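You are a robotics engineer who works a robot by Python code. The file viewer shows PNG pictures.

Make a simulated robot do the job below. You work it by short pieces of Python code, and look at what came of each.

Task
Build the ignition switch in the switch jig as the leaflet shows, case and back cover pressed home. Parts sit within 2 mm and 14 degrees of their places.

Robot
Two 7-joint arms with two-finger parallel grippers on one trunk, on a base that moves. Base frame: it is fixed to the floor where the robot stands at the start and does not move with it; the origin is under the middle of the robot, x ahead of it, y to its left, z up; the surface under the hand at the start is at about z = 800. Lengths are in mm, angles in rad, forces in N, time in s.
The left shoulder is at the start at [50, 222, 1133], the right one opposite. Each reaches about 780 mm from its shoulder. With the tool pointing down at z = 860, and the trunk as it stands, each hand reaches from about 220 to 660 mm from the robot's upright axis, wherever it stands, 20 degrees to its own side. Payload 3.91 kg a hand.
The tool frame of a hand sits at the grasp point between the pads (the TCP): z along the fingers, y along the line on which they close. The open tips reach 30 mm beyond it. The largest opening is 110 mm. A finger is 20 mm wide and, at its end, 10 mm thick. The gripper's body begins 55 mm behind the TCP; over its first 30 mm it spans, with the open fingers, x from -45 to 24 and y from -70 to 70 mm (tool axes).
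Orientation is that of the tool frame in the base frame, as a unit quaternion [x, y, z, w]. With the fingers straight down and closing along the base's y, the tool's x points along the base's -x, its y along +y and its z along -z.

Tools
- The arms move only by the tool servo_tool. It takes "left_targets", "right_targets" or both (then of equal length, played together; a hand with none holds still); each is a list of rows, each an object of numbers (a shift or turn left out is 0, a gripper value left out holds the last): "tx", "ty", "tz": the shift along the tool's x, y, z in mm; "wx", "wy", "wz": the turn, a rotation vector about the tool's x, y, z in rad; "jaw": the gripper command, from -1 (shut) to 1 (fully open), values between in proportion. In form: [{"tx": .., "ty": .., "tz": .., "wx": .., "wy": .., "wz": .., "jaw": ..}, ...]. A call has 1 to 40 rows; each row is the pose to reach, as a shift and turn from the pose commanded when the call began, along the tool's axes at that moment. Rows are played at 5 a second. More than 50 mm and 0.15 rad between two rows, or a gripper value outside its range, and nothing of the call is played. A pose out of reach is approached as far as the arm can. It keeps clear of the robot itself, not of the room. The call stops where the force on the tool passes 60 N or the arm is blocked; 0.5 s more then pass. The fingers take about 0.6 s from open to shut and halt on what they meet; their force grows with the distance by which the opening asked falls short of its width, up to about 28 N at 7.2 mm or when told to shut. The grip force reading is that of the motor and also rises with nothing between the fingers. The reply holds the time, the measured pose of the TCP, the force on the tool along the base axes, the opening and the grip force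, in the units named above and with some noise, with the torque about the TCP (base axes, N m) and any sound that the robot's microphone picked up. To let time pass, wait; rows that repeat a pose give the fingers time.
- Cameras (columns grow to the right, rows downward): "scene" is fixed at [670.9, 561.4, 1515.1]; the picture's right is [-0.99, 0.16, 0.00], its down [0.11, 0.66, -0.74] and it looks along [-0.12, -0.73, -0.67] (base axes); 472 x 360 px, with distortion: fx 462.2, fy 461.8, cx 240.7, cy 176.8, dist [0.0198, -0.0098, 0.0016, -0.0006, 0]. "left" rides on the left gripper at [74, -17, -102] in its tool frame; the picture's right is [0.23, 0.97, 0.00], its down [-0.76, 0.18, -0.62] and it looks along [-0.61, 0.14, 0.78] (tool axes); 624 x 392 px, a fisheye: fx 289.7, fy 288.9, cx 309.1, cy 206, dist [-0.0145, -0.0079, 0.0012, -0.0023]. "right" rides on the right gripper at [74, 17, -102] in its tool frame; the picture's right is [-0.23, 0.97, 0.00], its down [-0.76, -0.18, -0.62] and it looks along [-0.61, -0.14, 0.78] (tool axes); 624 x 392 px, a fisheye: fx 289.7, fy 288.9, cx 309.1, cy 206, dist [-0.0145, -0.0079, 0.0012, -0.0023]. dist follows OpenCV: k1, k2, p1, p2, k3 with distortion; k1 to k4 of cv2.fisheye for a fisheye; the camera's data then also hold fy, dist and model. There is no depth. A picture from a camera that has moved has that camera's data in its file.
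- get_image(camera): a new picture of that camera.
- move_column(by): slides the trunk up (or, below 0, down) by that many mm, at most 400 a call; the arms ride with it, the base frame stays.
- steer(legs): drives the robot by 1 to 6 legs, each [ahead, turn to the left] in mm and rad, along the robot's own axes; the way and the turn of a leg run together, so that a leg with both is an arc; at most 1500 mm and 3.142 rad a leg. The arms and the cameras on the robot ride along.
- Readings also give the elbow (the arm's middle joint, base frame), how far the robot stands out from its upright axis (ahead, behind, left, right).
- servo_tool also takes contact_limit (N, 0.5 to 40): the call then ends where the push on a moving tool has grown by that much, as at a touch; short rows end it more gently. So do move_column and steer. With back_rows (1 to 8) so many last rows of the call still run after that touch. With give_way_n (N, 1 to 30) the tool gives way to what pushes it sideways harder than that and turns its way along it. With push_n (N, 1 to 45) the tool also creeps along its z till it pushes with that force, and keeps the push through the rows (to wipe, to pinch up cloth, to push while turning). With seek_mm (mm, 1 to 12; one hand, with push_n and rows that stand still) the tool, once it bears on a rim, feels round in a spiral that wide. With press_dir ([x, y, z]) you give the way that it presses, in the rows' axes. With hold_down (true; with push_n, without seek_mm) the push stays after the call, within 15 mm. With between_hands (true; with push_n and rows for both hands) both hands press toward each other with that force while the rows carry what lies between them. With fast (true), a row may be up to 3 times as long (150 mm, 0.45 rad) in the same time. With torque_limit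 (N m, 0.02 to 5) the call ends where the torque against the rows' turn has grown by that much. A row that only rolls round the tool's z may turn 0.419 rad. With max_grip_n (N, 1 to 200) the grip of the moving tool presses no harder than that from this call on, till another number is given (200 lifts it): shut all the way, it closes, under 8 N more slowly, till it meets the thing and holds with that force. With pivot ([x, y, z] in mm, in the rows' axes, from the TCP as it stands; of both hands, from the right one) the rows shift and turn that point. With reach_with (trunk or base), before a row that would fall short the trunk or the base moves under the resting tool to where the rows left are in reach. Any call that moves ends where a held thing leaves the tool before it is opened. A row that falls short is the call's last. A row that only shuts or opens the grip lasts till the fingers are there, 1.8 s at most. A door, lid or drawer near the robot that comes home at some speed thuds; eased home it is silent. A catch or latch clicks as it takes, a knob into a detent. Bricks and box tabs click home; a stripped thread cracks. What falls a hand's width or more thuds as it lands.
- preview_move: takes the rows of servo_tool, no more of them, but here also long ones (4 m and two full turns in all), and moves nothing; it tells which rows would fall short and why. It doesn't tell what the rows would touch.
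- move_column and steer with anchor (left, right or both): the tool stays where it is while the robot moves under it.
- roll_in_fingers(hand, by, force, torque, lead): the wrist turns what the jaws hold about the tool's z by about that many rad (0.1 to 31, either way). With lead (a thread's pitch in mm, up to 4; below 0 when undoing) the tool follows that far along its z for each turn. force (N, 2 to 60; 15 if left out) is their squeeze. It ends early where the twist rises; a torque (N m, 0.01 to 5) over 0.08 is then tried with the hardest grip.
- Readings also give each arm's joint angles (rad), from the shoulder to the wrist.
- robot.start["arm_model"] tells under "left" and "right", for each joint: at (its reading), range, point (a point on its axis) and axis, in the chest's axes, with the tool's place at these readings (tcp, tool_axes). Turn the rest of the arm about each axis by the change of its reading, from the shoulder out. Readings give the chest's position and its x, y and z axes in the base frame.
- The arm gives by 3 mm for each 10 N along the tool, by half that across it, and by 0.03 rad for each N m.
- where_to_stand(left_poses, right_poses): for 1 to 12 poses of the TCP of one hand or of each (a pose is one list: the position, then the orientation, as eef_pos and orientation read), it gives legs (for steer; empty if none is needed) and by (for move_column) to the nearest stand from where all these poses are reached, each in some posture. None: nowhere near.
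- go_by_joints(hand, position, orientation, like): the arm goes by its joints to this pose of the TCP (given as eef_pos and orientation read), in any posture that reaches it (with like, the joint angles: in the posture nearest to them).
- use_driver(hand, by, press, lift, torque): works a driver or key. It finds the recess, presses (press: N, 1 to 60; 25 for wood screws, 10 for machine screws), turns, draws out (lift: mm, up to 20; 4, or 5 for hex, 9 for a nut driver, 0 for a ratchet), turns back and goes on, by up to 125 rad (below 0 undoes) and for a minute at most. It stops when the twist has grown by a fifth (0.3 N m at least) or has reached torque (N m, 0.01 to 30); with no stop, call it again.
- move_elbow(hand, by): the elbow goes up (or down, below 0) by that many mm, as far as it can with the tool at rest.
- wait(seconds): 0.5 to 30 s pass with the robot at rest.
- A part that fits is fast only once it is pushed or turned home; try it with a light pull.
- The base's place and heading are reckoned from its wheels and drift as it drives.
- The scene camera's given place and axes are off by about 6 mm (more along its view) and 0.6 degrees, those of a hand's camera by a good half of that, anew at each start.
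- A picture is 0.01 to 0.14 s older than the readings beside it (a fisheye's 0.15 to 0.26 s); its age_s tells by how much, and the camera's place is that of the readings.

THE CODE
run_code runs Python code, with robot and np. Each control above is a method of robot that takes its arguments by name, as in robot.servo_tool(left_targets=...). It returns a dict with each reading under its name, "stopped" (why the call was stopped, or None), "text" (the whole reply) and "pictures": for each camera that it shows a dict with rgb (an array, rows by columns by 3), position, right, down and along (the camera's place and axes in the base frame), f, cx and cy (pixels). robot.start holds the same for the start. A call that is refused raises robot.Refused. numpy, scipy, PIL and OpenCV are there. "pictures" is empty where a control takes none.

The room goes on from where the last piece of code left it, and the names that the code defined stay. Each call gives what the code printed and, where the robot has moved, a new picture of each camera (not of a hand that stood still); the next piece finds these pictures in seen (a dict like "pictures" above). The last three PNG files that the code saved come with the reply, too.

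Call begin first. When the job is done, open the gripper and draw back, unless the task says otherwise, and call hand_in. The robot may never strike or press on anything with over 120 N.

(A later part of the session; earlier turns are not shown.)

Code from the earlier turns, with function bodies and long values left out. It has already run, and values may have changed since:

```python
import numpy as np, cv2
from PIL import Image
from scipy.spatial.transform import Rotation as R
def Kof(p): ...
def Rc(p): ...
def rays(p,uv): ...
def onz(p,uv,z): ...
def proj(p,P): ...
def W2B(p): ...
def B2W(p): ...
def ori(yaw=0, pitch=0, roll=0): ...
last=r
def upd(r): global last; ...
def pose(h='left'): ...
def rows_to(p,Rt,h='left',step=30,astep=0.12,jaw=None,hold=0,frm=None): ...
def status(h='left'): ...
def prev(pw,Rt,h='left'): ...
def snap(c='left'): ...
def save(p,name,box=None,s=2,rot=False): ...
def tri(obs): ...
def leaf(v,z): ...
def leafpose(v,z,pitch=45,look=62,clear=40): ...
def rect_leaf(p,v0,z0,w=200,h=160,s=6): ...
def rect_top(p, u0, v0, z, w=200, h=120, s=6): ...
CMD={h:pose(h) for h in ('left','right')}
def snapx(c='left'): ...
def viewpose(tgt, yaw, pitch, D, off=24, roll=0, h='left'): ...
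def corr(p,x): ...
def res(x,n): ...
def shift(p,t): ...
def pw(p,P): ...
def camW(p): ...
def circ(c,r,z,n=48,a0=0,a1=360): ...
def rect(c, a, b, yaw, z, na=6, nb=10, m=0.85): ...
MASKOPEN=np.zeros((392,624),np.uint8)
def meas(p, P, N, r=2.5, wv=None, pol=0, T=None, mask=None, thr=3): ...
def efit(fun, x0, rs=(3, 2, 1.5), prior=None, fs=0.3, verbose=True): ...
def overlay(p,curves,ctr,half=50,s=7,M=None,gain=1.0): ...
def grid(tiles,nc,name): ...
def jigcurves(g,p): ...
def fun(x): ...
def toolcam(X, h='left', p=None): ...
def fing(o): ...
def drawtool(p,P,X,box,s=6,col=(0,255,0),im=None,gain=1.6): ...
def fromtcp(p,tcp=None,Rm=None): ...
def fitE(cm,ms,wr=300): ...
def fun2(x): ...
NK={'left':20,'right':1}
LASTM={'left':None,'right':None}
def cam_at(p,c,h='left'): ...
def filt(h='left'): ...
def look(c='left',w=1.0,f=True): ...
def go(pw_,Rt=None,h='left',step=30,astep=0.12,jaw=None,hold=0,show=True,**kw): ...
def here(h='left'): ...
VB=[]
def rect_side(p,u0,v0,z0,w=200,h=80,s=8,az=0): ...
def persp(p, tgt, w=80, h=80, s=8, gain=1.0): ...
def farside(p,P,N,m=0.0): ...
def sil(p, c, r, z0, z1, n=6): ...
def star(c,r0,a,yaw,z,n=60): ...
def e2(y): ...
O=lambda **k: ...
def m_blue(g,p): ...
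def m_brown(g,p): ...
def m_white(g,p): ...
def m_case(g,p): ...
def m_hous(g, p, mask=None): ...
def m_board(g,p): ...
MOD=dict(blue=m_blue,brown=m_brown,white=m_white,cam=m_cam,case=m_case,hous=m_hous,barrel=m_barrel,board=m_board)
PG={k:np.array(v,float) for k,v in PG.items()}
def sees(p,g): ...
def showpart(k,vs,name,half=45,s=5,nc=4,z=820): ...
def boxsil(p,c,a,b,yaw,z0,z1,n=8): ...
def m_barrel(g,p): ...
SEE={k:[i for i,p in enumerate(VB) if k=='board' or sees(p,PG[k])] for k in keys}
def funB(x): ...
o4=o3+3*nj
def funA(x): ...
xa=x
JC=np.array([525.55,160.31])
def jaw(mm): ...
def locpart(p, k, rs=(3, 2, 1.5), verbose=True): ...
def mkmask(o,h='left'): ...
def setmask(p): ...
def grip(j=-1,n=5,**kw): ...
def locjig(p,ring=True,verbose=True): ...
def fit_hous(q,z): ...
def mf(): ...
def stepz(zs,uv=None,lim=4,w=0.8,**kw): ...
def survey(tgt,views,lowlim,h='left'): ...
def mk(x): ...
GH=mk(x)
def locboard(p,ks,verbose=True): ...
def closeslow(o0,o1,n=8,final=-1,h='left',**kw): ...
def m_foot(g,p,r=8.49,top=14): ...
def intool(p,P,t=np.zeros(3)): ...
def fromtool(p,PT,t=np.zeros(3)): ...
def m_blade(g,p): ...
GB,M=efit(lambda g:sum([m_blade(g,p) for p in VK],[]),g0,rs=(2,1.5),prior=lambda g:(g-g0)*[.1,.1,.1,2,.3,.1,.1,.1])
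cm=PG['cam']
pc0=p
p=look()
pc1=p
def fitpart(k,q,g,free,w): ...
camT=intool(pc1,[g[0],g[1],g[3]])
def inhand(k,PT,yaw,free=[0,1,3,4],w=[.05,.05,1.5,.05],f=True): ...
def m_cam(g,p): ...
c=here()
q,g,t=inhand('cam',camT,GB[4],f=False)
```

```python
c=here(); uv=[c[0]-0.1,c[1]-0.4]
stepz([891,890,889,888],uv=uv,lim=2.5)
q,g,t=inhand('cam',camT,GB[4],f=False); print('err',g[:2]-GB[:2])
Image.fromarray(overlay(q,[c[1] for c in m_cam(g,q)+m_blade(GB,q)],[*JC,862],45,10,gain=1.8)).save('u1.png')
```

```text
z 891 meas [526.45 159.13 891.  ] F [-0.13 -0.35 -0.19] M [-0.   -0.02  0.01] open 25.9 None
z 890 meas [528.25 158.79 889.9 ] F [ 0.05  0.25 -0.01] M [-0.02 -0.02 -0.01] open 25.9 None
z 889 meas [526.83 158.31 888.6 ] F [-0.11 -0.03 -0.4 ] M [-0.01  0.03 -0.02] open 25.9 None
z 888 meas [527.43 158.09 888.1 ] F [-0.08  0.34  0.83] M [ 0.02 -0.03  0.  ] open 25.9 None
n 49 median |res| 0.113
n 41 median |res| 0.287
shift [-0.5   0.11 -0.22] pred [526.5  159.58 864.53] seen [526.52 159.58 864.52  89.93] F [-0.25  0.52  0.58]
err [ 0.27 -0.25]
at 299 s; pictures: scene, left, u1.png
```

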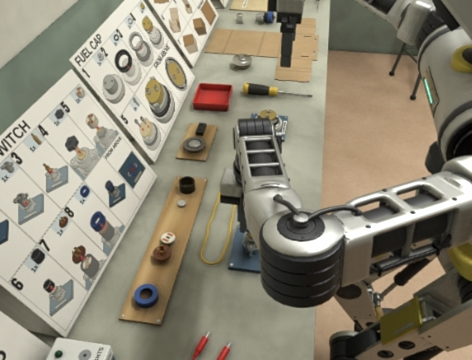

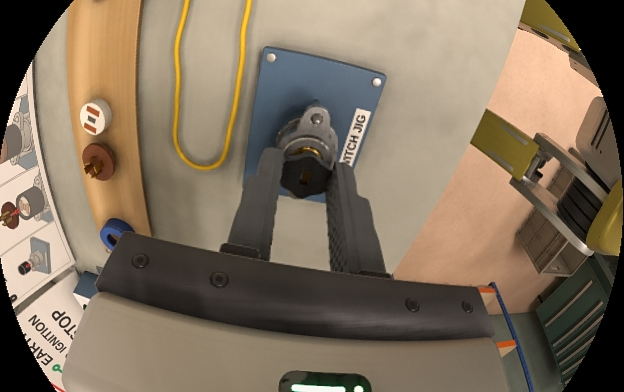

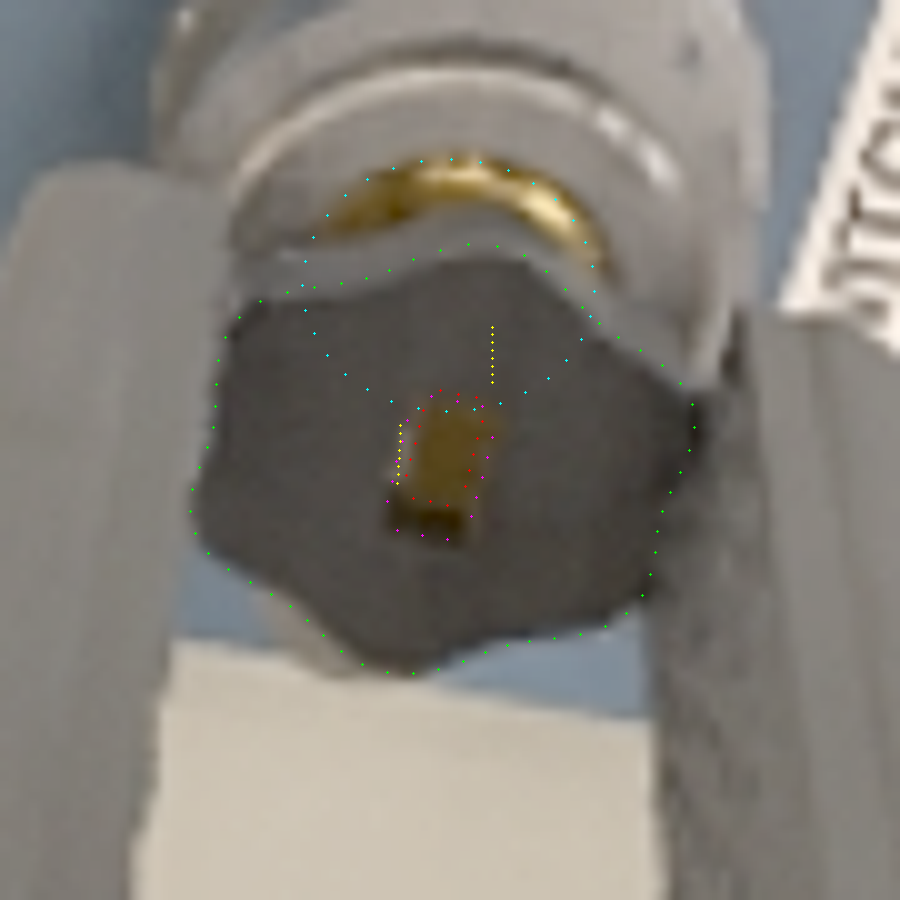

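```python
c=here(); uv=[c[0]-0.2,c[1]+0.3]
stepz([887,886,884,881,878,876.5,875.5],uv=uv,lim=3)
q,g,t=inhand('cam',camT,GB[4],f=False); print('err',g[:2]-GB[:2])
Image.fromarray(overlay(q,[c[1] for c in m_cam(g,q)+m_blade(GB,q)],[*JC,855],45,10,gain=1.8)).save('u1.png')
```

```text
z 887 meas [526.54 158.85 887.7 ] F [-0.07  0.4   0.41] M [0.04 0.   0.01] open 25.9 None
z 886 meas [526.58 158.43 886.  ] F [-0.06  0.38 -0.37] M [ 0.03 -0.04  0.01] open 25.9 None
z 884 meas [525.25 159.25 883.5 ] F [ 0.   -0.06 -0.52] M [ 0.02  0.04 -0.02] open 25.9 None
z 881 meas [526.39 158.37 881.1 ] F [-0.   -0.28 -0.19] M [-0.02  0.02 -0.04] open 25.9 None
z 878 meas [525.69 158.87 878.1 ] F [ 0.01  0.14 -0.54] M [-0.01 -0.04  0.03] open 25.9 None
z 876.5 meas [527.24 158.97 875.8 ] F [-0.12  0.24  0.14] M [0.   0.02 0.01] open 25.9 None
CMD reset; stopped in row 1 (left hand): the force on the tool changed by as much as was asked; the commanded pose now lies on the row's line, as far along as the tool got
z 875.5 meas [527.37 158.91 875.7 ] F [-0.17  0.11  0.08] M [-0.01  0.02 -0.02] open 25.9 stopped in row 1 (left hand): the force on the tool changed by as much as was asked; the commanded pose now lies on the row's line, as far along as the tool got
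n 42 median |res| 0.099
n 33 median |res| 0.155
shift [-0.85  0.3   0.17] pred [526.71 159.62 852.63] seen [526.67 159.47 852.64  90.63] F [-0.05  0.17  0.07]
err [ 0.42 -0.35]
at 311 s; pictures: scene, left, u1.png
```

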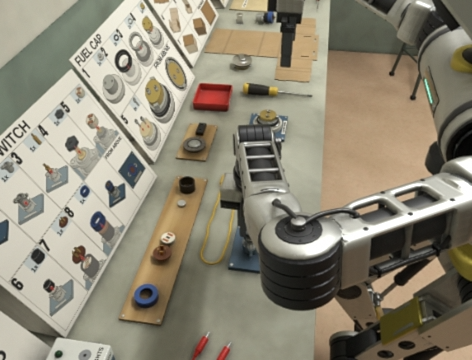

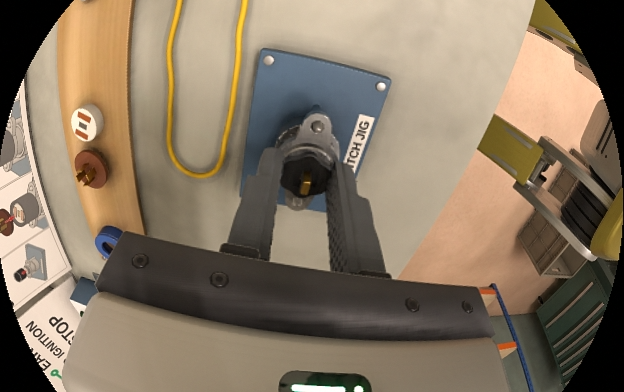

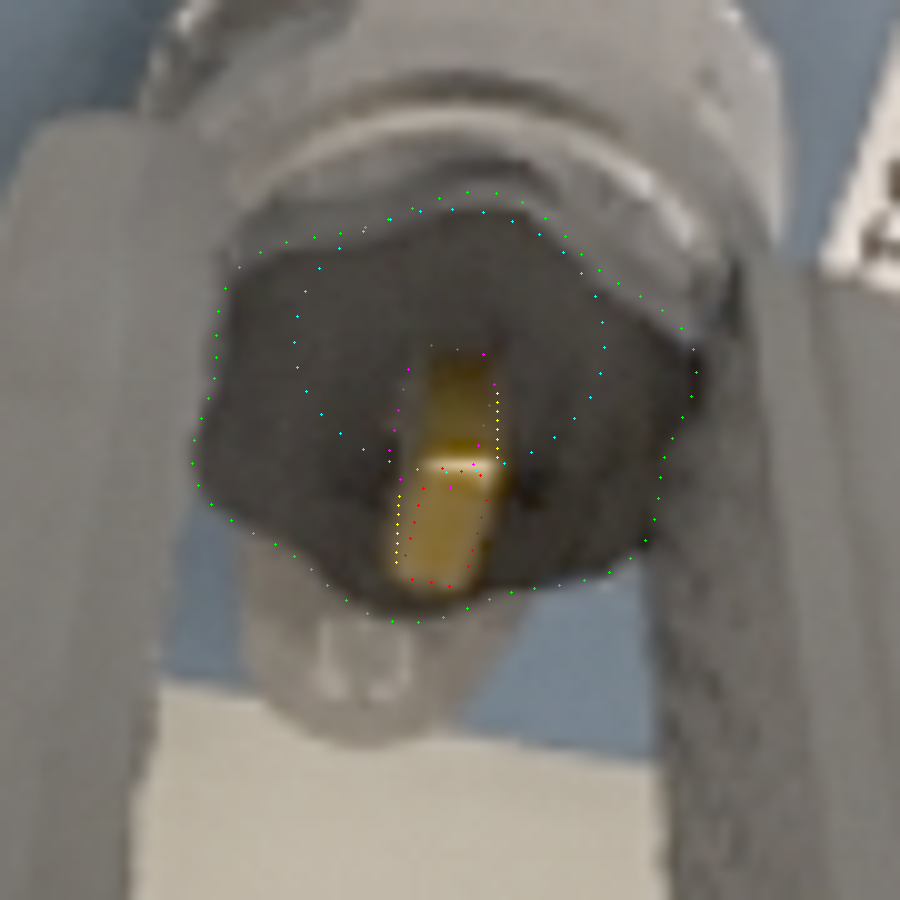

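```python
CMD['left']=(W2B([uv[0],uv[1],875.9]),ori(GB[4]-1.0,0)); NK['left']=10
def go(pw_,Rt=None,h='left',step=30,astep=0.12,jaw=None,hold=0,show=True,**kw):
    if Rt is None: Rt=CMD[h][1]
    c0=CMD[h]; tg=W2B(pw_)
    rows=rows_to(tg,Rt,h,step,astep,jaw,hold,frm=c0)
    r=upd(robot.servo_tool(**{h+'_targets':rows},**kw))
    if r['stopped'] is None and not any(k in kw for k in('push_n','give_way_n')) and np.linalg.norm(pose(h)[0]-tg)<20:
        CMD[h]=(tg,Rt)
    elif r['stopped'] and "on the row's line" in r['stopped'] and np.linalg.norm(tg-c0[0])>1e-3:
        d=tg-c0[0]; s=np.clip((pose(h)[0]-c0[0])@d/(d@d),0,1)
        CMD[h]=(c0[0]+s*d,c0[1]*R.from_rotvec(s*(c0[1].inv()*Rt).as_rotvec())); NK[h]=min(NK[h],10); print('touch stop at',B2W(CMD[h][0]))
    else:
        CMD[h]=pose(h); NK[h]=1; LASTM[h]=CMD[h][0]; print('CMD reset;',r['stopped'])
    if show: status(h)
    for l in r['text'].split('\n'):
        if any(w in l.lower() for w in('sound','heard','click','thud','short','seek','crack')): print('  >>',l)
    return r
c=here(); go([c[0],c[1],876.4]); go(here(),jaw=jaw(42),hold=4)
go([c[0],c[1],915],step=8); go(here(),jaw=1,hold=2)
VK=survey([*JC,850],[(90,-22,180,24),(90,12,185,30),(140,12,185,30),(45,12,185,30),(0,12,185,30),(0,-22,180,24)],876)
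g0=PG['cam'].copy(); g0[:2]=GB[:2]; g0[3]=849.6; g0[4]=90
free=[0,1,3,4]
def mk(x):
    g=g0.copy(); g[free]=x; return g
x,M=efit(lambda x:sum([m_cam(mk(x),p)[:1] for p in VK],[]),g0[free]); GC=mk(x); print(GC)
def m_blade2(g,p):
    L=[]; low=np.linalg.norm(camW(p)[:2]-g[:2])>80
    P,N,T=boxsil(p,g[:2],g[5],g[6],g[4],853,g[7]-1.5); L.append((p,P,N,O(T=T,wv=[1,0,-1],pol=-1,vis=np.full(16,low))))
    P,N=rect(g[:2],g[5]-0.2,g[6]-0.2,g[4],g[7],5,3,0.6); L.append((p,P,N,O(wv=[1,0,-1],pol=-1,vis=farside(p,P,N,0)|(not low))))
    return L
GB2,M=efit(lambda g:sum([m_blade2(g,p) for p in VK],[]),GB,rs=(2,1.5),prior=lambda g:(g-GB)*[.1,.1,1,2,.1,.1,.1,.1]); print(GB2)
grid([overlay(p,[c[1] for c in m_cam(GC,p)[:1]+m_blade2(GB2,p)],[*JC,850],40,7,gain=1.3) for p in VK],3,'u1.png')
```

```text
left W [527.37 158.91 875.7 ] yaw/roll/pitch [88.83  0.19  0.13] F [0.25 0.82 0.4 ] M [ 0.02 -0.02 -0.01] open 25.9 grip 28.0 stop: None t 311.2
left W [527.37 158.91 875.7 ] yaw/roll/pitch [88.83  0.19  0.13] F [-0.35 -0.54 -0.5 ] M [ 0.02 -0.03  0.02] open 41.9 grip 0.1 stop: None t 312.6
left W [526.54 159.16 915.9 ] yaw/roll/pitch [88.83  0.19  0.13] F [ 0.06  0.44 -0.1 ] M [ 0.03 -0.02  0.01] open 41.9 grip 0.0 stop: None t 314.0
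left W [526.64 159.19 916.  ] yaw/roll/pitch [88.83  0.19  0.13] F [-0.63 -0.32 -0.4 ] M [ 0.01 -0.01 -0.01] open 109.9 grip 0.1 stop: None t 315.2
view 90 -22 shift [ 0.14  0.93 -0.21]
view 90 12 shift [ 0.25  0.21 -0.14]
view 140 12 shift [ 0.46 -0.53  0.39]
view 45 12 shift [ 0.05 -0.14  0.04]
view 0 12 shift [0.32 0.6  0.6 ]
view 0 -22 shift [ 0.03 -0.58  0.44]
n 217 median |res| 0.277
[526.69 159.33  12.81 850.33  89.39  -0.82   4.27   2.27]
n 136 median |res| 0.214
[526.33 159.59   8.45 844.64  89.03   3.74   1.82 861.91]
at 333 s; pictures: scene, left, u1.png
```

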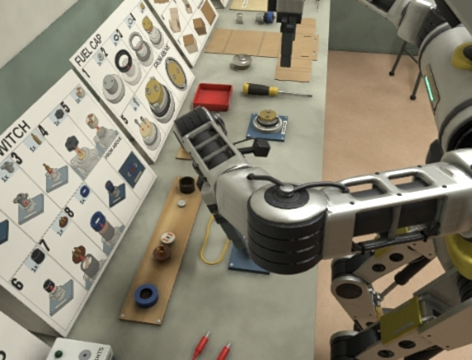

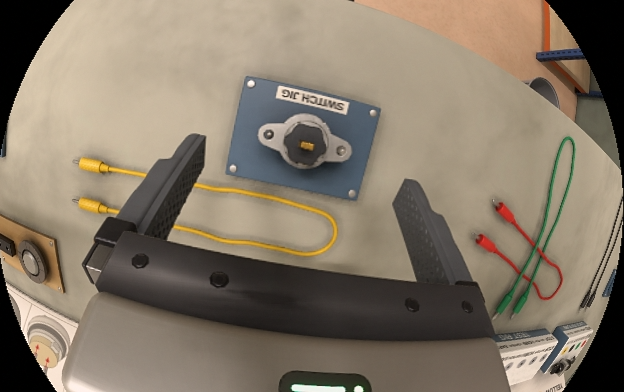

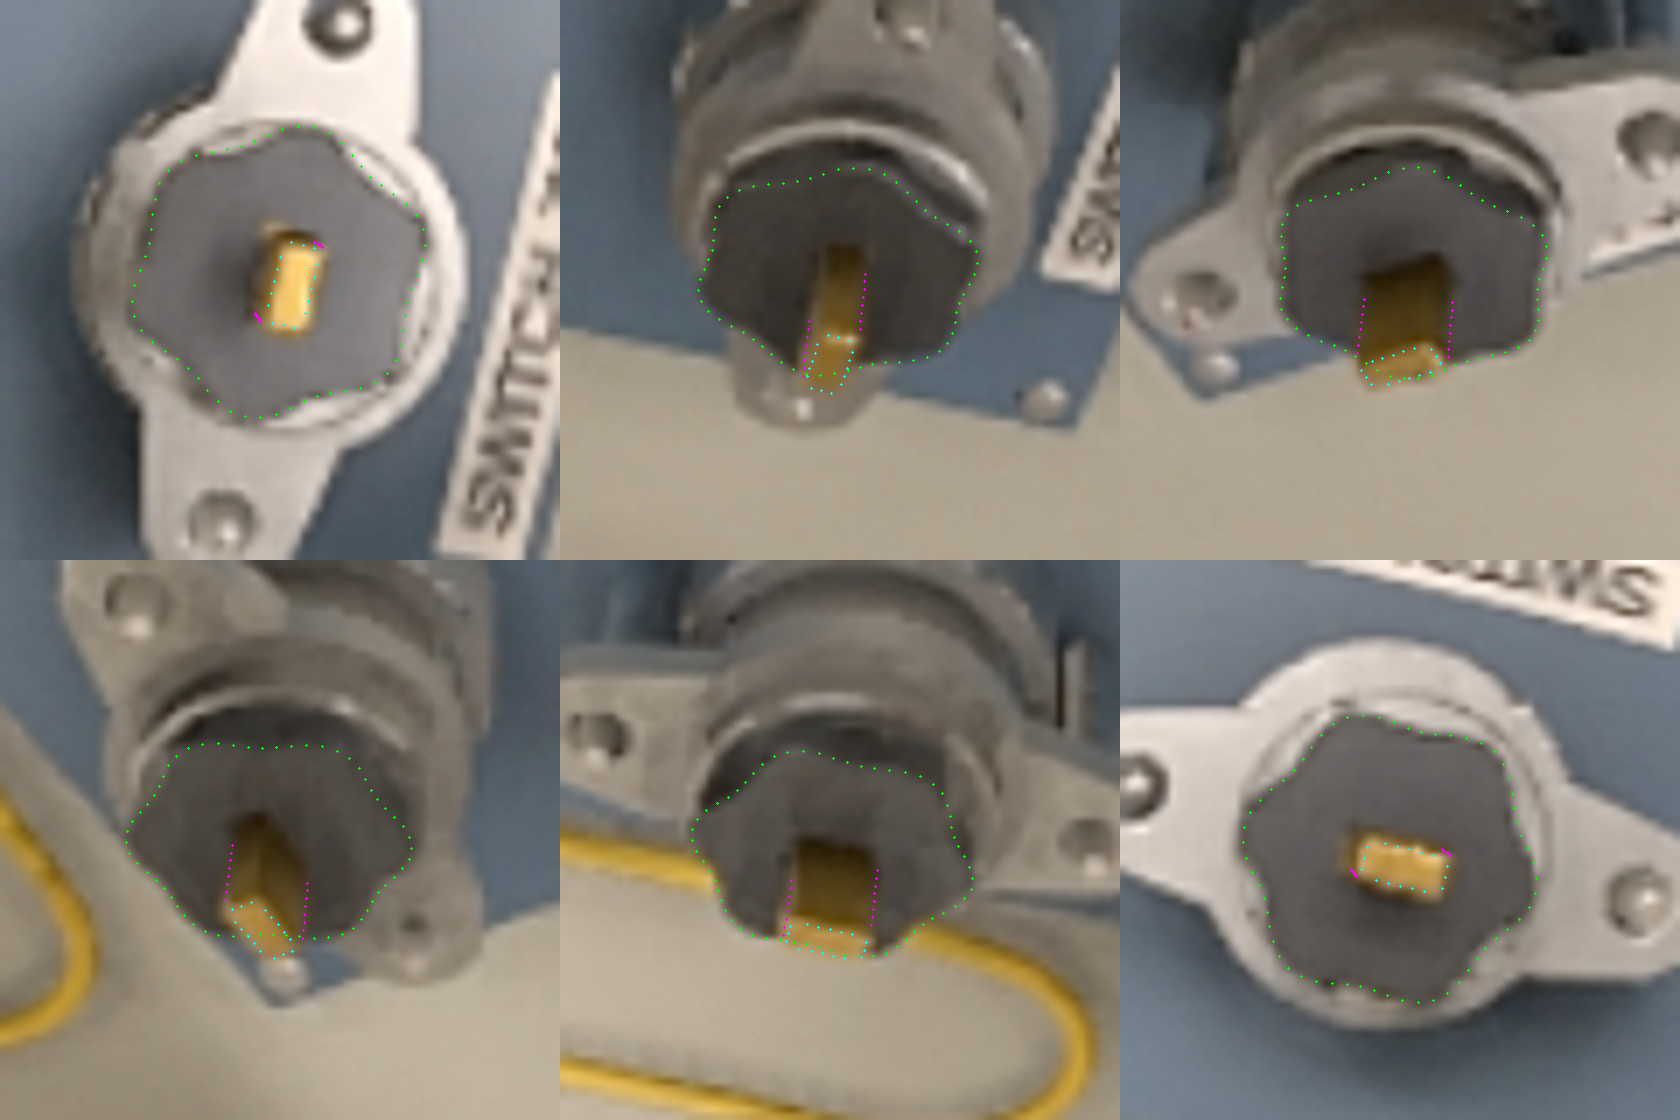

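```python
wt=PG['white']
go([580,165,935],ori(40,0),show=False)
go([wt[0],wt[1],925],ori(105,0),jaw=jaw(40)); p=look()
go([wt[0],wt[1],868],step=10); p=look(); setmask(p)
t=locpart(p,'white'); print(t,locboard(p,['brown','board']))
go([wt[0]+t[0]*0.7,wt[1]+t[1]*0.7,838.5],step=5,jaw=jaw(38)); p=look(); setmask(p); pw0=p
print(mf(),locpart(p,'white'),locboard(p,['brown','board']))
Image.fromarray(overlay(p,[c[1] for k in['white','brown'] for c in MOD[k](PG[k],p)],[wt[0],wt[1],818],70,6)).save('u1.png')
```

```text
left W [696.14 166.61 924.6 ] yaw/roll/pitch [104.97  -0.08   0.08] F [ 1.2  -0.12  0.3 ] M [-0.01 -0.    0.01] open 40.5 grip 0.1 stop: None t 337.3
left W [695.92 166.95 869.3 ] yaw/roll/pitch [104.89  -0.24   0.09] F [-0.19 -0.38  0.4 ] M [ 0.01 -0.01  0.  ] open 40.5 grip 0.2 stop: None t 339.8
n 99 median |res| 0.298
n 69 median |res| 0.124
[0.04 0.05 0.05] [-0.25  0.1  -0.24]
left W [695.73 167.52 838.4 ] yaw/roll/pitch [104.81  -0.24   0.09] F [-0.09 -0.66 -0.2 ] M [ 0.04 -0.01  0.  ] open 38.3 grip 0.1 stop: None t 342.4
n 99 median |res| 0.3
n 57 median |res| 0.226
[-0.14  0.21 -0.15] [0.22 0.27 0.19] [0.08 0.08 0.4 ]
at 343 s; pictures: scene, left, u1.png
```

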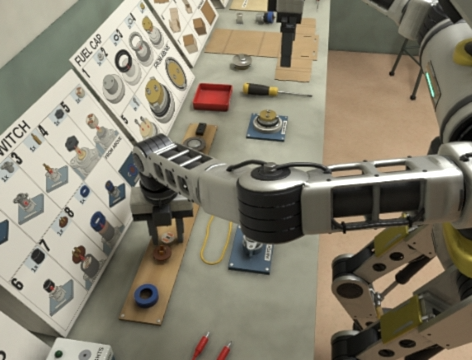

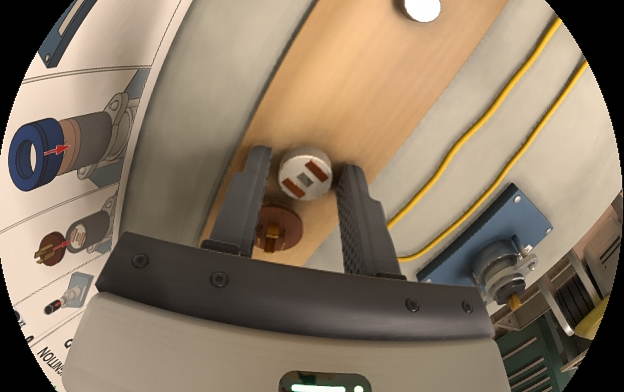

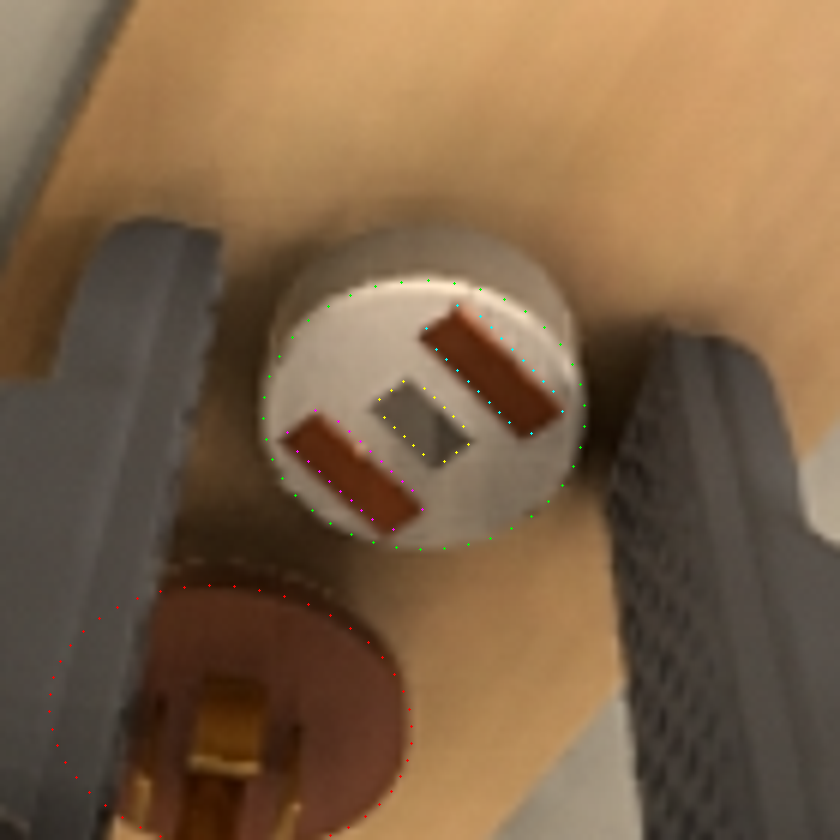

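```python
def m_white(g,p):
    L=[]; P,N=circ(g[:2],g[2],g[3]-0.2,40); L.append((p,P,N,O(wv=[0,0,1],pol=-1,vis=farside(p,P,N,10))))
    for s in(1,-1):
        P,N=rect(g[:2]+s*g[5]*e2(g[4]+90),g[6],g[7],g[4],g[3]+g[10],8,2,0.7); L.append((p,P,N,O(wv=[0,0,1],pol=1)))
    P,N=rect(g[:2],g[8],g[9],g[4],g[3],5,3,0.6); L.append((p,P,N,O(pol=1)))
    return L
MOD['white']=m_white
r=upd(robot.servo_tool(left_targets=[dict(jaw=-1)]*6,max_grip_n=28)); status()
p=look(); pw1=p; status()
MASKOPEN[:]=mkmask(110)
VBs=[shift(corr(p_,xa[:6]),xa[o4+3*i:o4+3*i+3]) for i,p_ in enumerate(VB)]
g0=np.r_[wt,0.4]
gw,M=efit(lambda g:sum([m_white(g,VBs[i]) for i in SEE['white']],[]),g0,rs=(2,1.5)); print(gw); PG['white']=gw; wt=gw
setmask(pw0); print('before',fitpart('white',pw0,wt,[0,1,3,4],[.05,.05,1,.05]))
setmask(pw1); g=fitpart('white',pw1,wt,[0,1,3,4],[.05,.05,1,.05]); print('after',g)
whT=intool(pw1,[g[0],g[1],g[3]]); print(whT); dyaw=g[4]-105
c=here(); go([c[0],c[1],850],step=4); go([c[0],c[1],930],step=20)
GB=GB2; psi=89.3-180-dyaw; print(psi)
go([GB[0],GB[1],930],ori(psi,0),step=25,astep=0.1)
go([GB[0],GB[1],901],step=6)
q,g,t=inhand('white',whT,89.3); print('err',g[:2]-GB[:2])
Image.fromarray(overlay(q,[c[1] for c in m_white(g,q)+m_blade2(GB,q)],[*JC,868],60,8,gain=1.2)).save('u1.png')
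```

```text
left W [695.54 167.14 838.1 ] yaw/roll/pitch [104.89  -0.24   0.09] F [-0.12 -0.57 -0.8 ] M [-0.01  0.02 -0.01] open 26.8 grip 28.1 stop: None t 344.9
left W [695.54 167.14 838.1 ] yaw/roll/pitch [104.89  -0.24   0.09] F [-0.7   0.19  0.5 ] M [-0.03  0.01 -0.02] open 26.8 grip 27.8 stop: None t 345.9
n 565 median |res| 0.135
[695.99 166.88  13.72 817.12 -20.49   7.98   6.95   2.42   4.23   2.29   0.13]
n 83 median |res| 0.131
before [696.02 167.33  13.72 817.07 -20.21   7.98   6.95   2.42   4.23   2.29   0.13]
n 71 median |res| 0.121
after [696.02 167.3   13.72 817.1  -20.05   7.98   6.95   2.42   4.23   2.29   0.13]
[-0.33 -0.14 21.38]
left W [696.59 166.54 849.  ] yaw/roll/pitch [104.89  -0.32   0.01] F [-0.16 -0.16  0.4 ] M [0.02 0.01 0.01] open 26.8 grip 27.9 stop: None t 346.8
left W [695.86 167.14 930.6 ] yaw/roll/pitch [104.89   0.17   0.16] F [-0.98  0.09 -0.4 ] M [-0.02  0.    0.02] open 26.8 grip 28.1 stop: None t 348.0
34.354983884692345
left W [526.61 159.29 930.1 ] yaw/roll/pitch [34.36 -0.23 -0.03] F [ 0.54 -0.03 -1.  ] M [-0.02 -0.04 -0.01] open 26.8 grip 27.8 stop: None t 351.0
left W [525.69 160.14 901.2 ] yaw/roll/pitch [34.49 -0.23 -0.03] F [ 0.38  0.13 -0.6 ] M [-0.04  0.01 -0.01] open 26.8 grip 27.7 stop: None t 352.5
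n 44 median |res| 0.078
n 66 median |res| 0.079
shift [ 0.29 -0.76  1.18] pred [526.94 158.92 880.84] seen [526.84 158.87 881.01  89.13] F [ 0.41  0.12 -0.05]
err [ 0.5  -0.71]
at 353 s; pictures: scene, left, u1.png
```

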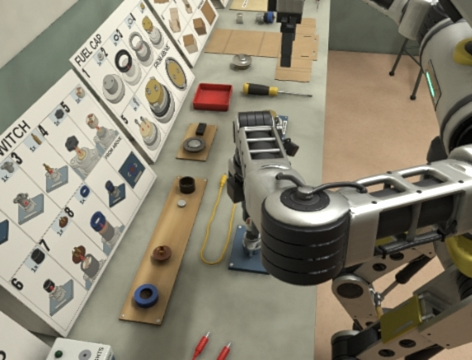

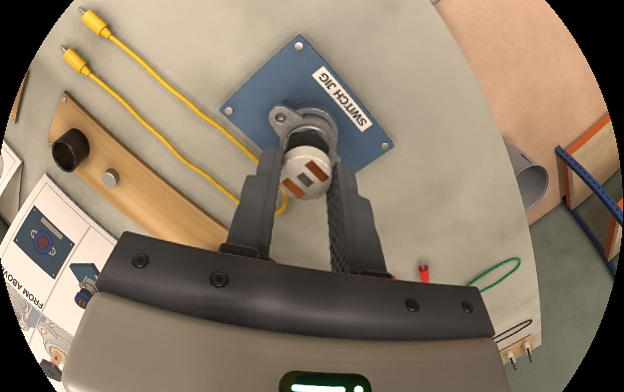

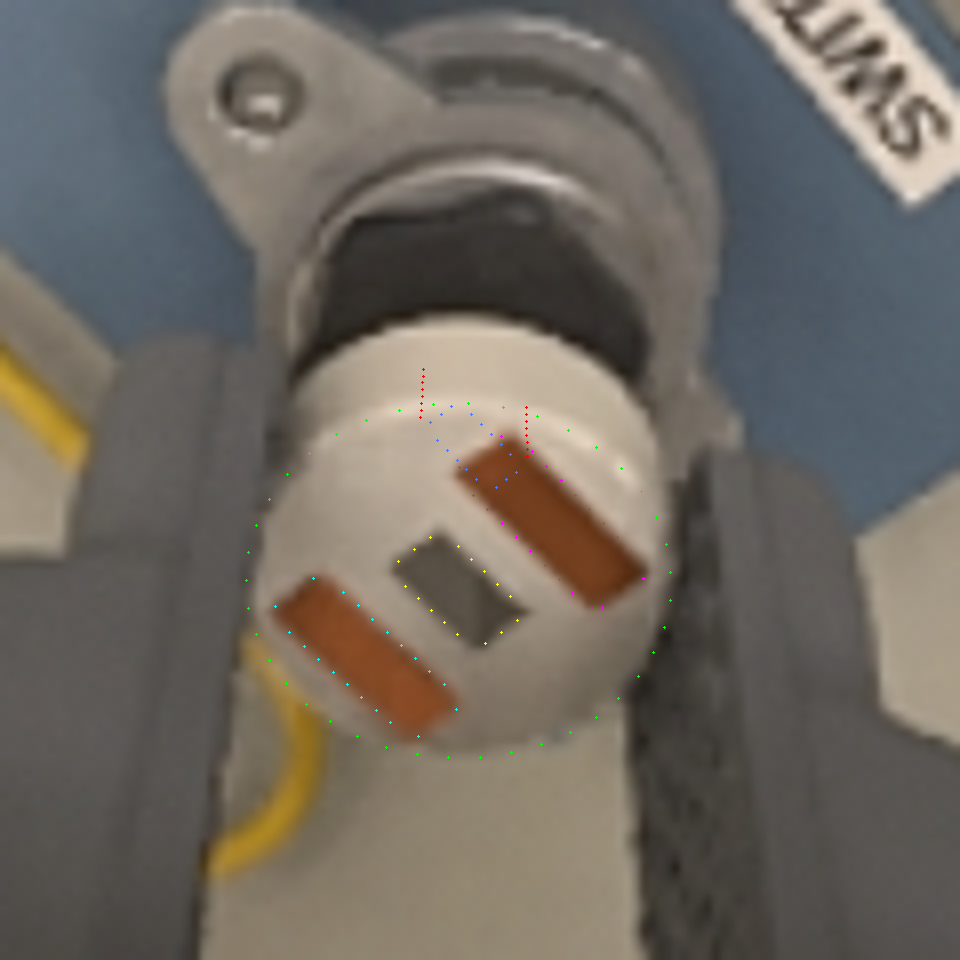

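```python
c=here(); go([c[0]-0.5,c[1]+0.55,897],step=2)
q,g,t=inhand('white',whT,89.3,f=False); print('err',g[:2]-GB[:2])
q,g,t=inhand('white',whT,89.3,f=False); print('err',g[:2]-GB[:2])
```

```text
left W [526.57 159.07 896.9 ] yaw/roll/pitch [34.72 -0.23 -0.03] F [-0.22 -0.92 -0.3 ] M [-0.    0.01  0.03] open 26.8 grip 27.6 stop: None t 354.5
n 49 median |res| 0.086
n 69 median |res| 0.082
shift [-0.13 -1.09  0.89] pred [526.03 159.15 876.51] seen [525.92 159.12 876.67  89.05] F [-0.35  0.26 -0.21]
err [-0.41 -0.47]
n 49 median |res| 0.084
n 69 median |res| 0.098
shift [-0.13 -1.08  0.9 ] pred [526.03 159.16 876.51] seen [525.91 159.15 876.7   89.17] F [ 0.22  0.03 -0.07]
err [-0.42 -0.44]
at 356 s; pictures: scene, left
```

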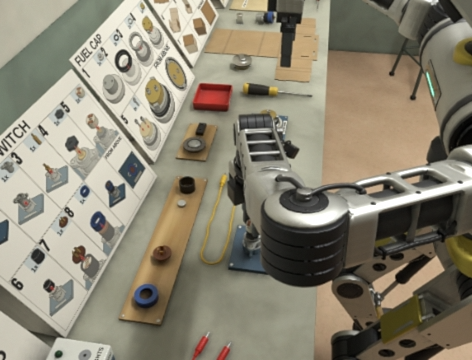

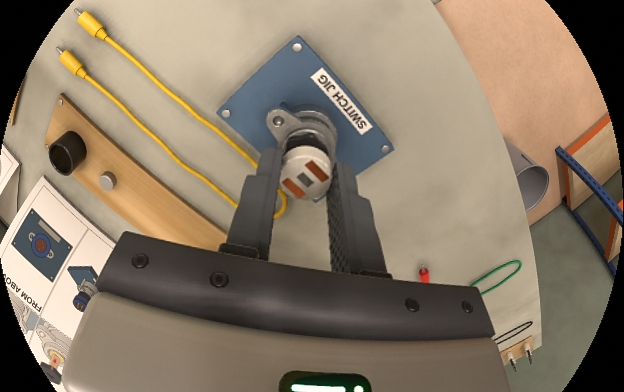

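```python
c=here(); uv=[c[0]+0.2,c[1]+0.35]
stepz([895.5,894.5,893.5,892.5,891.5,890],uv=uv,lim=2.5)
q,g,t=inhand('white',whT,89.3,f=False); print('err',g[:2]-GB[:2])
Image.fromarray(overlay(q,[c[1] for c in m_white(g,q)+m_blade2(GB,q)],[*JC,865],50,8,gain=1.2)).save('u1.png')
```

```text
z 895.5 meas [527.52 159.7  894.4 ] F [-0.16  0.06 -0.05] M [-0.03 -0.   -0.01] open 26.8 None
z 894.5 meas [526.6 161.5 894.4] F [-0.27  0.33 -0.16] M [0.01 0.   0.  ] open 26.8 None
z 893.5 meas [526.07 159.63 893.9 ] F [-0.22  0.24 -0.26] M [0.04 0.   0.03] open 26.8 None
z 892.5 meas [525.4  159.09 893.4 ] F [ 0.16  0.   -0.17] M [-0.01 -0.    0.01] open 26.8 None
z 891.5 meas [526.25 161.6  892.6 ] F [ 0.04 -0.22 -0.14] M [ 0.01  0.   -0.01] open 26.8 None
z 890 meas [526.19 160.84 890.3 ] F [-0.1  -0.04 -0.33] M [-0.04 -0.03 -0.01] open 26.8 None
n 47 median |res| 0.07
n 69 median |res| 0.105
shift [ 0.03 -0.23  0.96] pred [526.39 160.36 869.58] seen [526.29 160.32 869.71  89.12] F [ 0.23  0.11 -0.22]
err [-0.05  0.73]
at 366 s; pictures: scene, left, u1.png
```

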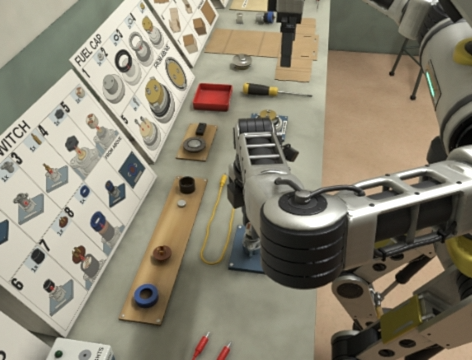

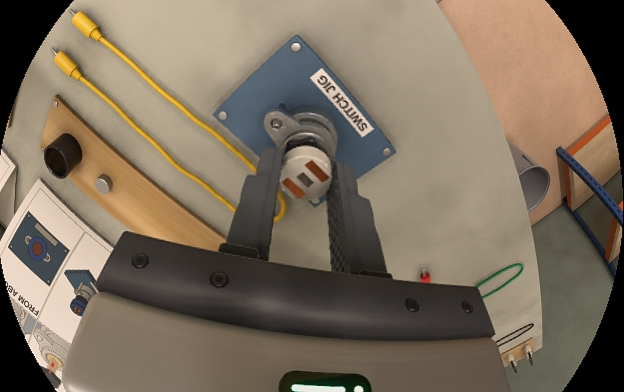

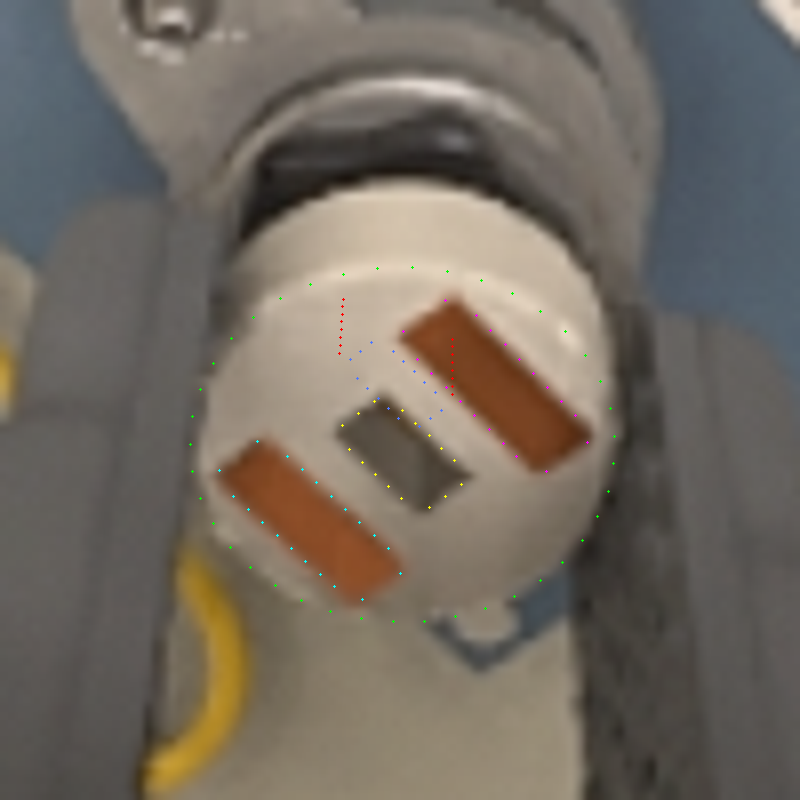

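```python
stepz([887,884.5],uv=[uv[0]-0.4,uv[1]],lim=2.5)
q,g,t=inhand('white',whT,89.3,f=False); print('pos',g[:2]-JC)
stepz([884.5],uv=[uv[0]-1.2,uv[1]+0.3],lim=3)
q,g,t=inhand('white',whT,89.3,f=False); print('pos',g[:2]-JC)
```

```text
z 887 meas [526.31 161.09 886.3 ] F [ 0.01 -0.58  0.04] M [ 0.01  0.03 -0.01] open 26.8 None
z 884.5 meas [524.96 159.79 884.7 ] F [ 0.22 -0.04 -0.34] M [ 0.01  0.03 -0.01] open 26.8 None
n 47 median |res| 0.097
n 73 median |res| 0.109
shift [ 0.23 -0.42  0.66] pred [526.19 160.16 863.77] seen [526.1  160.17 863.87  89.2 ] F [ 0.13 -0.41 -0.4 ]
pos [ 0.55 -0.14]
z 884.5 meas [525.24 160.2  884.1 ] F [ 0.1  -0.39 -0.58] M [-0.03  0.01 -0.01] open 26.8 None
n 47 median |res| 0.108
n 73 median |res| 0.119
shift [ 0.07 -0.91  0.82] pred [525.23 159.97 863.94] seen [525.15 159.98 864.03  89.24] F [ 0.47 -0.16  0.1 ]
pos [-0.4  -0.33]
at 372 s; pictures: scene, left
```

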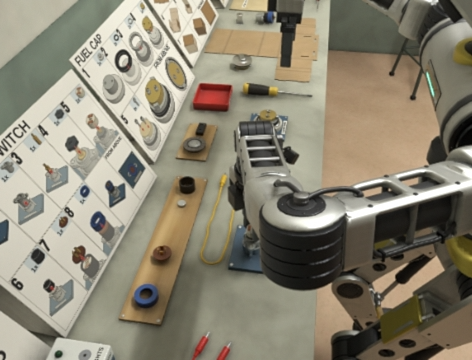

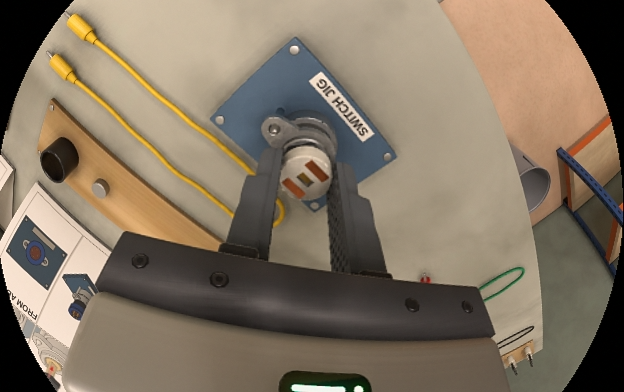

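```python
stepz([884.5],uv=[uv[0]-1.3,uv[1]+1.2],lim=3)
q,g,t=inhand('white',whT,89.3,f=False); print('pos',g[:2]-JC)
stepz([883.5,882.7,882.0],uv=[uv[0]-0.85,uv[1]+0.45],lim=2.5)
q,g,t=inhand('white',whT,89.3,f=False); print('pos',g[:2]-JC)
```

```text
z 884.5 meas [525.08 162.57 884.2 ] F [ 0.11 -0.48 -0.06] M [-0.03 -0.02 -0.01] open 26.8 None
n 47 median |res| 0.103
n 72 median |res| 0.116
shift [ 0.14 -0.94  0.77] pred [525.2  160.85 863.89] seen [525.13 160.86 863.95  89.16] F [ 0.21 -0.35  0.3 ]
pos [-0.42  0.55]
z 883.5 meas [524.79 162.16 883.6 ] F [ 0.09 -0.37  0.16] M [ 0.03 -0.03  0.  ] open 26.8 None
touch stop at [525.16 160.97 882.7 ]
z 882.7 meas [525.43 159.63 882.3 ] F [-0.05 -0.29  0.01] M [-0.02  0.    0.01] open 26.8 stopped in row 1 (left hand): the force on the tool changed by as much as was asked; the commanded pose now lies on the row's line, as far along as the tool got
n 48 median |res| 0.126
n 73 median |res| 0.111
shift [-0.03 -1.07  0.98] pred [525.47 159.96 862.3 ] seen [525.37 159.94 862.42  89.25] F [ 0.02  0.41 -0.02]
pos [-0.18 -0.37]
at 379 s; pictures: scene
```

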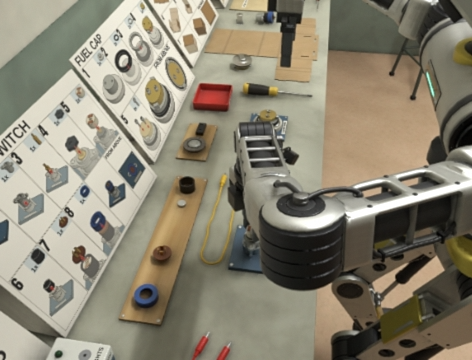

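```python
go(here(),jaw=jaw(42),hold=4); c=here()
go([c[0],c[1],915],step=8); go(here(),jaw=1,hold=2)
VK=survey([*JC,852],[(0,-22,180,24),(0,14,185,32),(45,14,185,32),(90,14,185,32),(140,12,185,30),(90,-22,180,24)],876)
def fitmulti(fn,g0,free,VV,w=None):
    g0=np.array(g0,float)
    def mk(x):
        g=g0.copy(); g[free]=x; return g
    x,M=efit(lambda x:sum([fn(mk(x),p) for p in VV],[]),g0[free],prior=None if w is None else (lambda x:(x-g0[free])*np.array(w))); return mk(x)
g0=PG['white'].copy(); g0[:2]=JC; g0[3]=862.3; g0[4]=89.3
GW=fitmulti(m_white,g0,[0,1,3,4],VK); print(GW)
GH2=fitmulti(lambda g,p:[c for i,c in enumerate(m_hous(g,p)) if i>=2],GH,[0,1,4,7],VK); print(GH2)
grid([overlay(p,[c[1] for c in m_white(GW,p)+m_hous(GH2,p)[2:]],[*JC,848],56,5,gain=1.2) for p in VK],3,'u1.png')
```

```text
left W [525.43 159.63 882.3 ] yaw/roll/pitch [34.72 -0.23 -0.03] F [0.6 0.1 0.3] M [ 0.    0.   -0.02] open 41.7 grip 0.2 stop: None t 380.1
left W [525.33 161.18 917.6 ] yaw/roll/pitch [34.61 -0.23 -0.03] F [ 0.03 -0.41  0.  ] M [-0.02 -0.01  0.03] open 41.7 grip 0.0 stop: None t 381.5
left W [525.43 161.21 917.6 ] yaw/roll/pitch [34.61 -0.23 -0.03] F [-0.16  0.16  0.8 ] M [-0.05 -0.02  0.03] open 110.1 grip 0.1 stop: None t 382.7
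view 0 -22 shift [ 0.12 -0.2   0.  ]
view 0 14 shift [0.25 0.24 0.2 ]
view 45 14 shift [-0.58 -0.2   0.93]
view 90 14 shift [-0.05  0.42  0.33]
view 140 12 shift [ 0.43 -0.2   1.35]
view 90 -22 shift [ 0.88 -0.09 -0.04]
n 485 median |res| 0.251
[525.12 159.98  13.72 862.59  89.32   7.98   6.95   2.42   4.23   2.29   0.13]
n 284 median |res| 0.3
[525.69 159.96   9.48 844.9   89.7   24.93   3.15 840.45   7.3   17.99]
at 400 s; pictures: scene, left, u1.png
```

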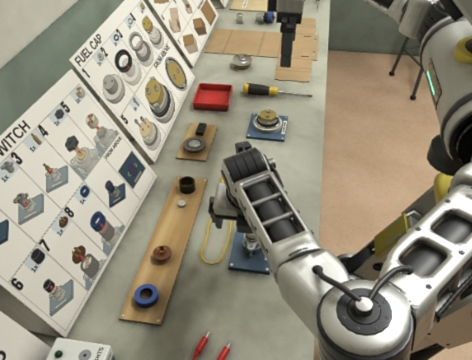

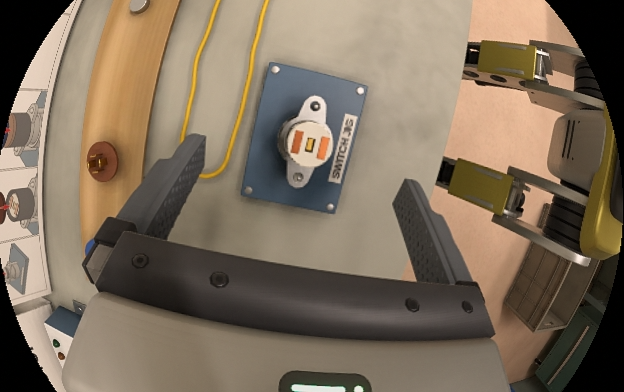

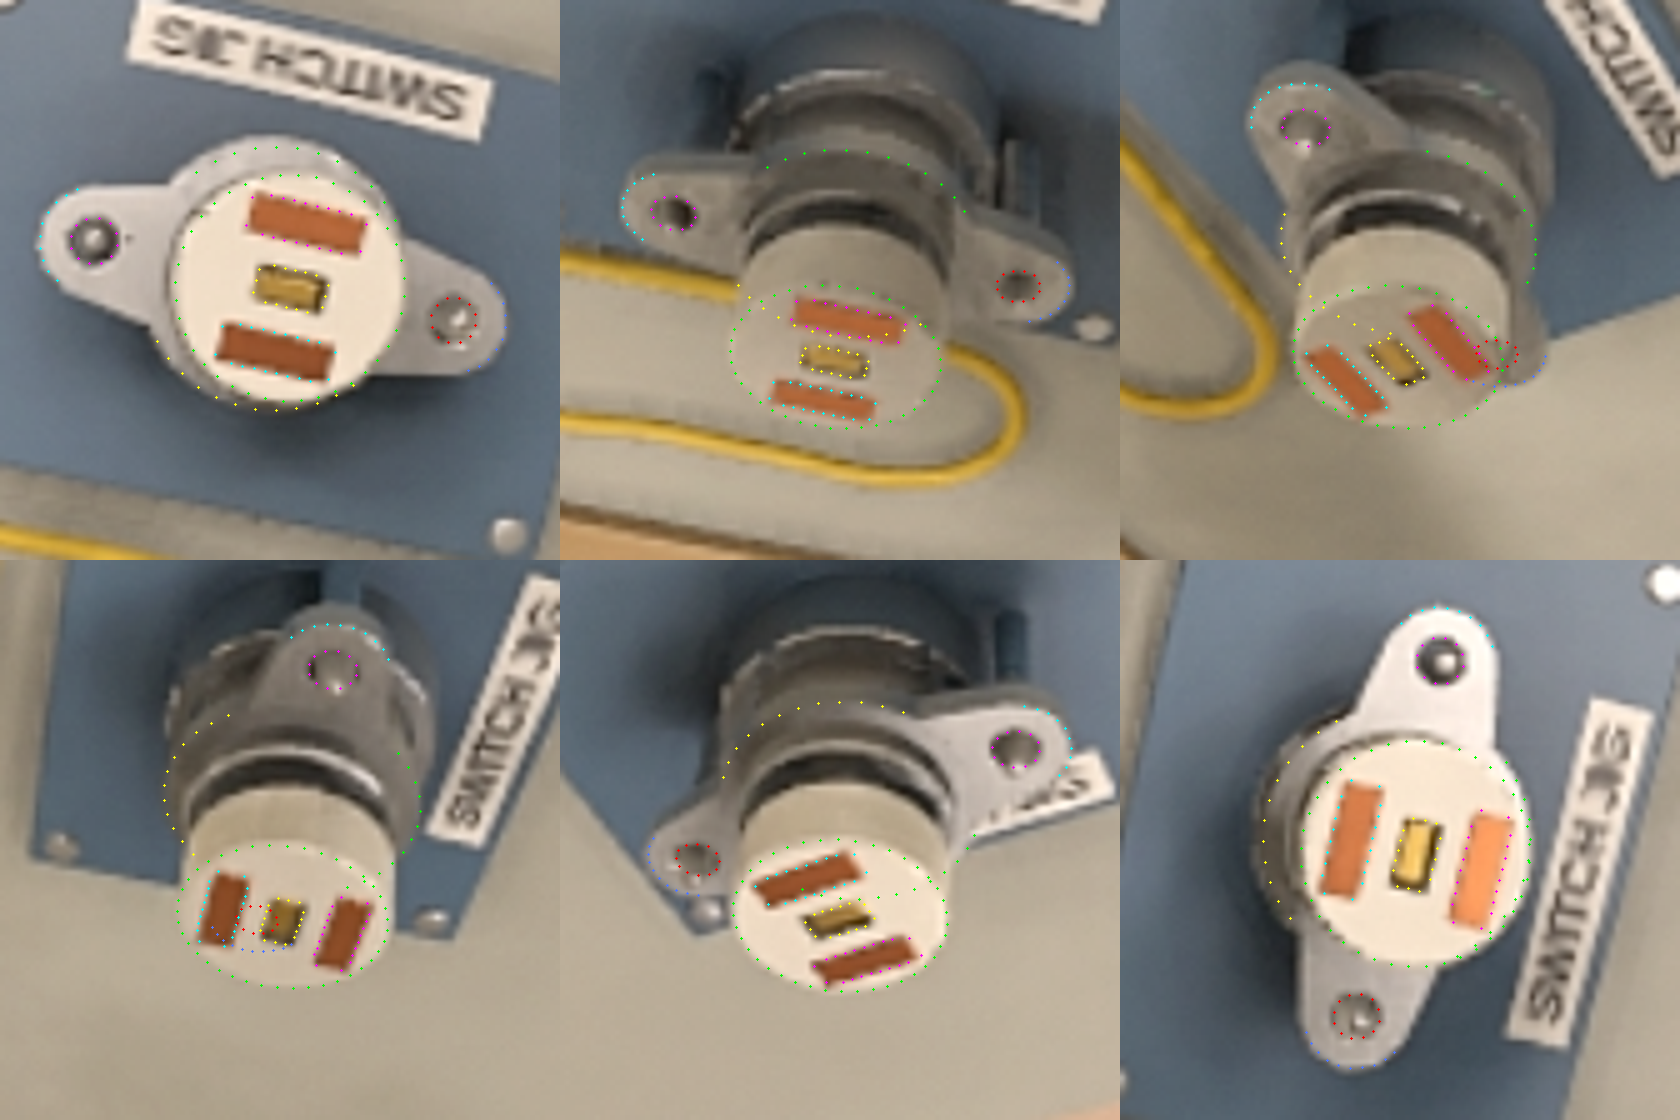

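```python
cs=PG['case']
go([600,100,940],ori(90,0),show=False)
go([cs[0],cs[1],925],ori(90,0),jaw=jaw(52)); p=look(); print(last['left_joint angles'])
go([cs[0],cs[1],876],step=10); p=look(); setmask(p); pcs=p
def m_case(g,p):
    L=[]
    P,N=circ(g[:2],g[2],g[3],48); L.append((p,P,N,O(wv=[1,0,0],pol=1,vis=farside(p,P,N,-3))))
    P,N,T=sil(p,g[:2],g[2],g[3]-21,g[3]-2,5); L.append((p,P,N,O(wv=[1,0,0],pol=1,T=T,vis=np.full(10,np.linalg.norm(camW(p)[:2]-g[:2])>60))))
    P,N=circ(g[:2],g[2],g[3]-23.1,48); L.append((p,P,N,O(wv=[1,0,0],pol=1,vis=~farside(p,P,N,10))))
    return L
MOD['case']=m_case
t=locpart(p,'case'); print(t)
go([cs[0]+t[0]*0.7,cs[1]+t[1]*0.7,843],step=5,jaw=jaw(48)); p=look(); setmask(p); pc0=p
print(mf(),locpart(p,'case'),locboard(p,['board']))
grid([overlay(q,[c[1] for k in['case'] for c in MOD[k](PG[k],q)],[cs[0],cs[1],820],56,7,gain=1.8) for q in(pcs,pc0)],2,'u1.png')
```

```text
left W [693.64  12.12 925.4 ] yaw/roll/pitch [90.23  0.19  0.13] F [0.73 0.03 0.2 ] M [ 0.    0.   -0.01] open 52.6 grip 0.1 stop: None t 402.7
[1.55, -0.138, -1.642, 0.674, -1.531, 1.511, -0.75]
left W [695.04  10.8  876.5 ] yaw/roll/pitch [90.23  0.   -0.  ] F [ 0.38  0.76 -1.  ] M [-0.04  0.03 -0.01] open 52.6 grip 0.0 stop: None t 405.0
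n 58 median |res| 0.083
[-0.02 -0.49  0.2 ]
left W [694.31  10.76 842.1 ] yaw/roll/pitch [90.23  0.   -0.  ] F [-0.25 -0.19 -0.5 ] M [-0.01  0.04 -0.01] open 48.4 grip 0.1 stop: None t 407.7
n 55 median |res| 0.113
n 18 median |res| 0.247
[-0.23  0.26 -0.03] [-0.4  -0.36 -0.2 ] [-0.42 -0.   -0.17]
at 409 s; pictures: scene, left, u1.png
```

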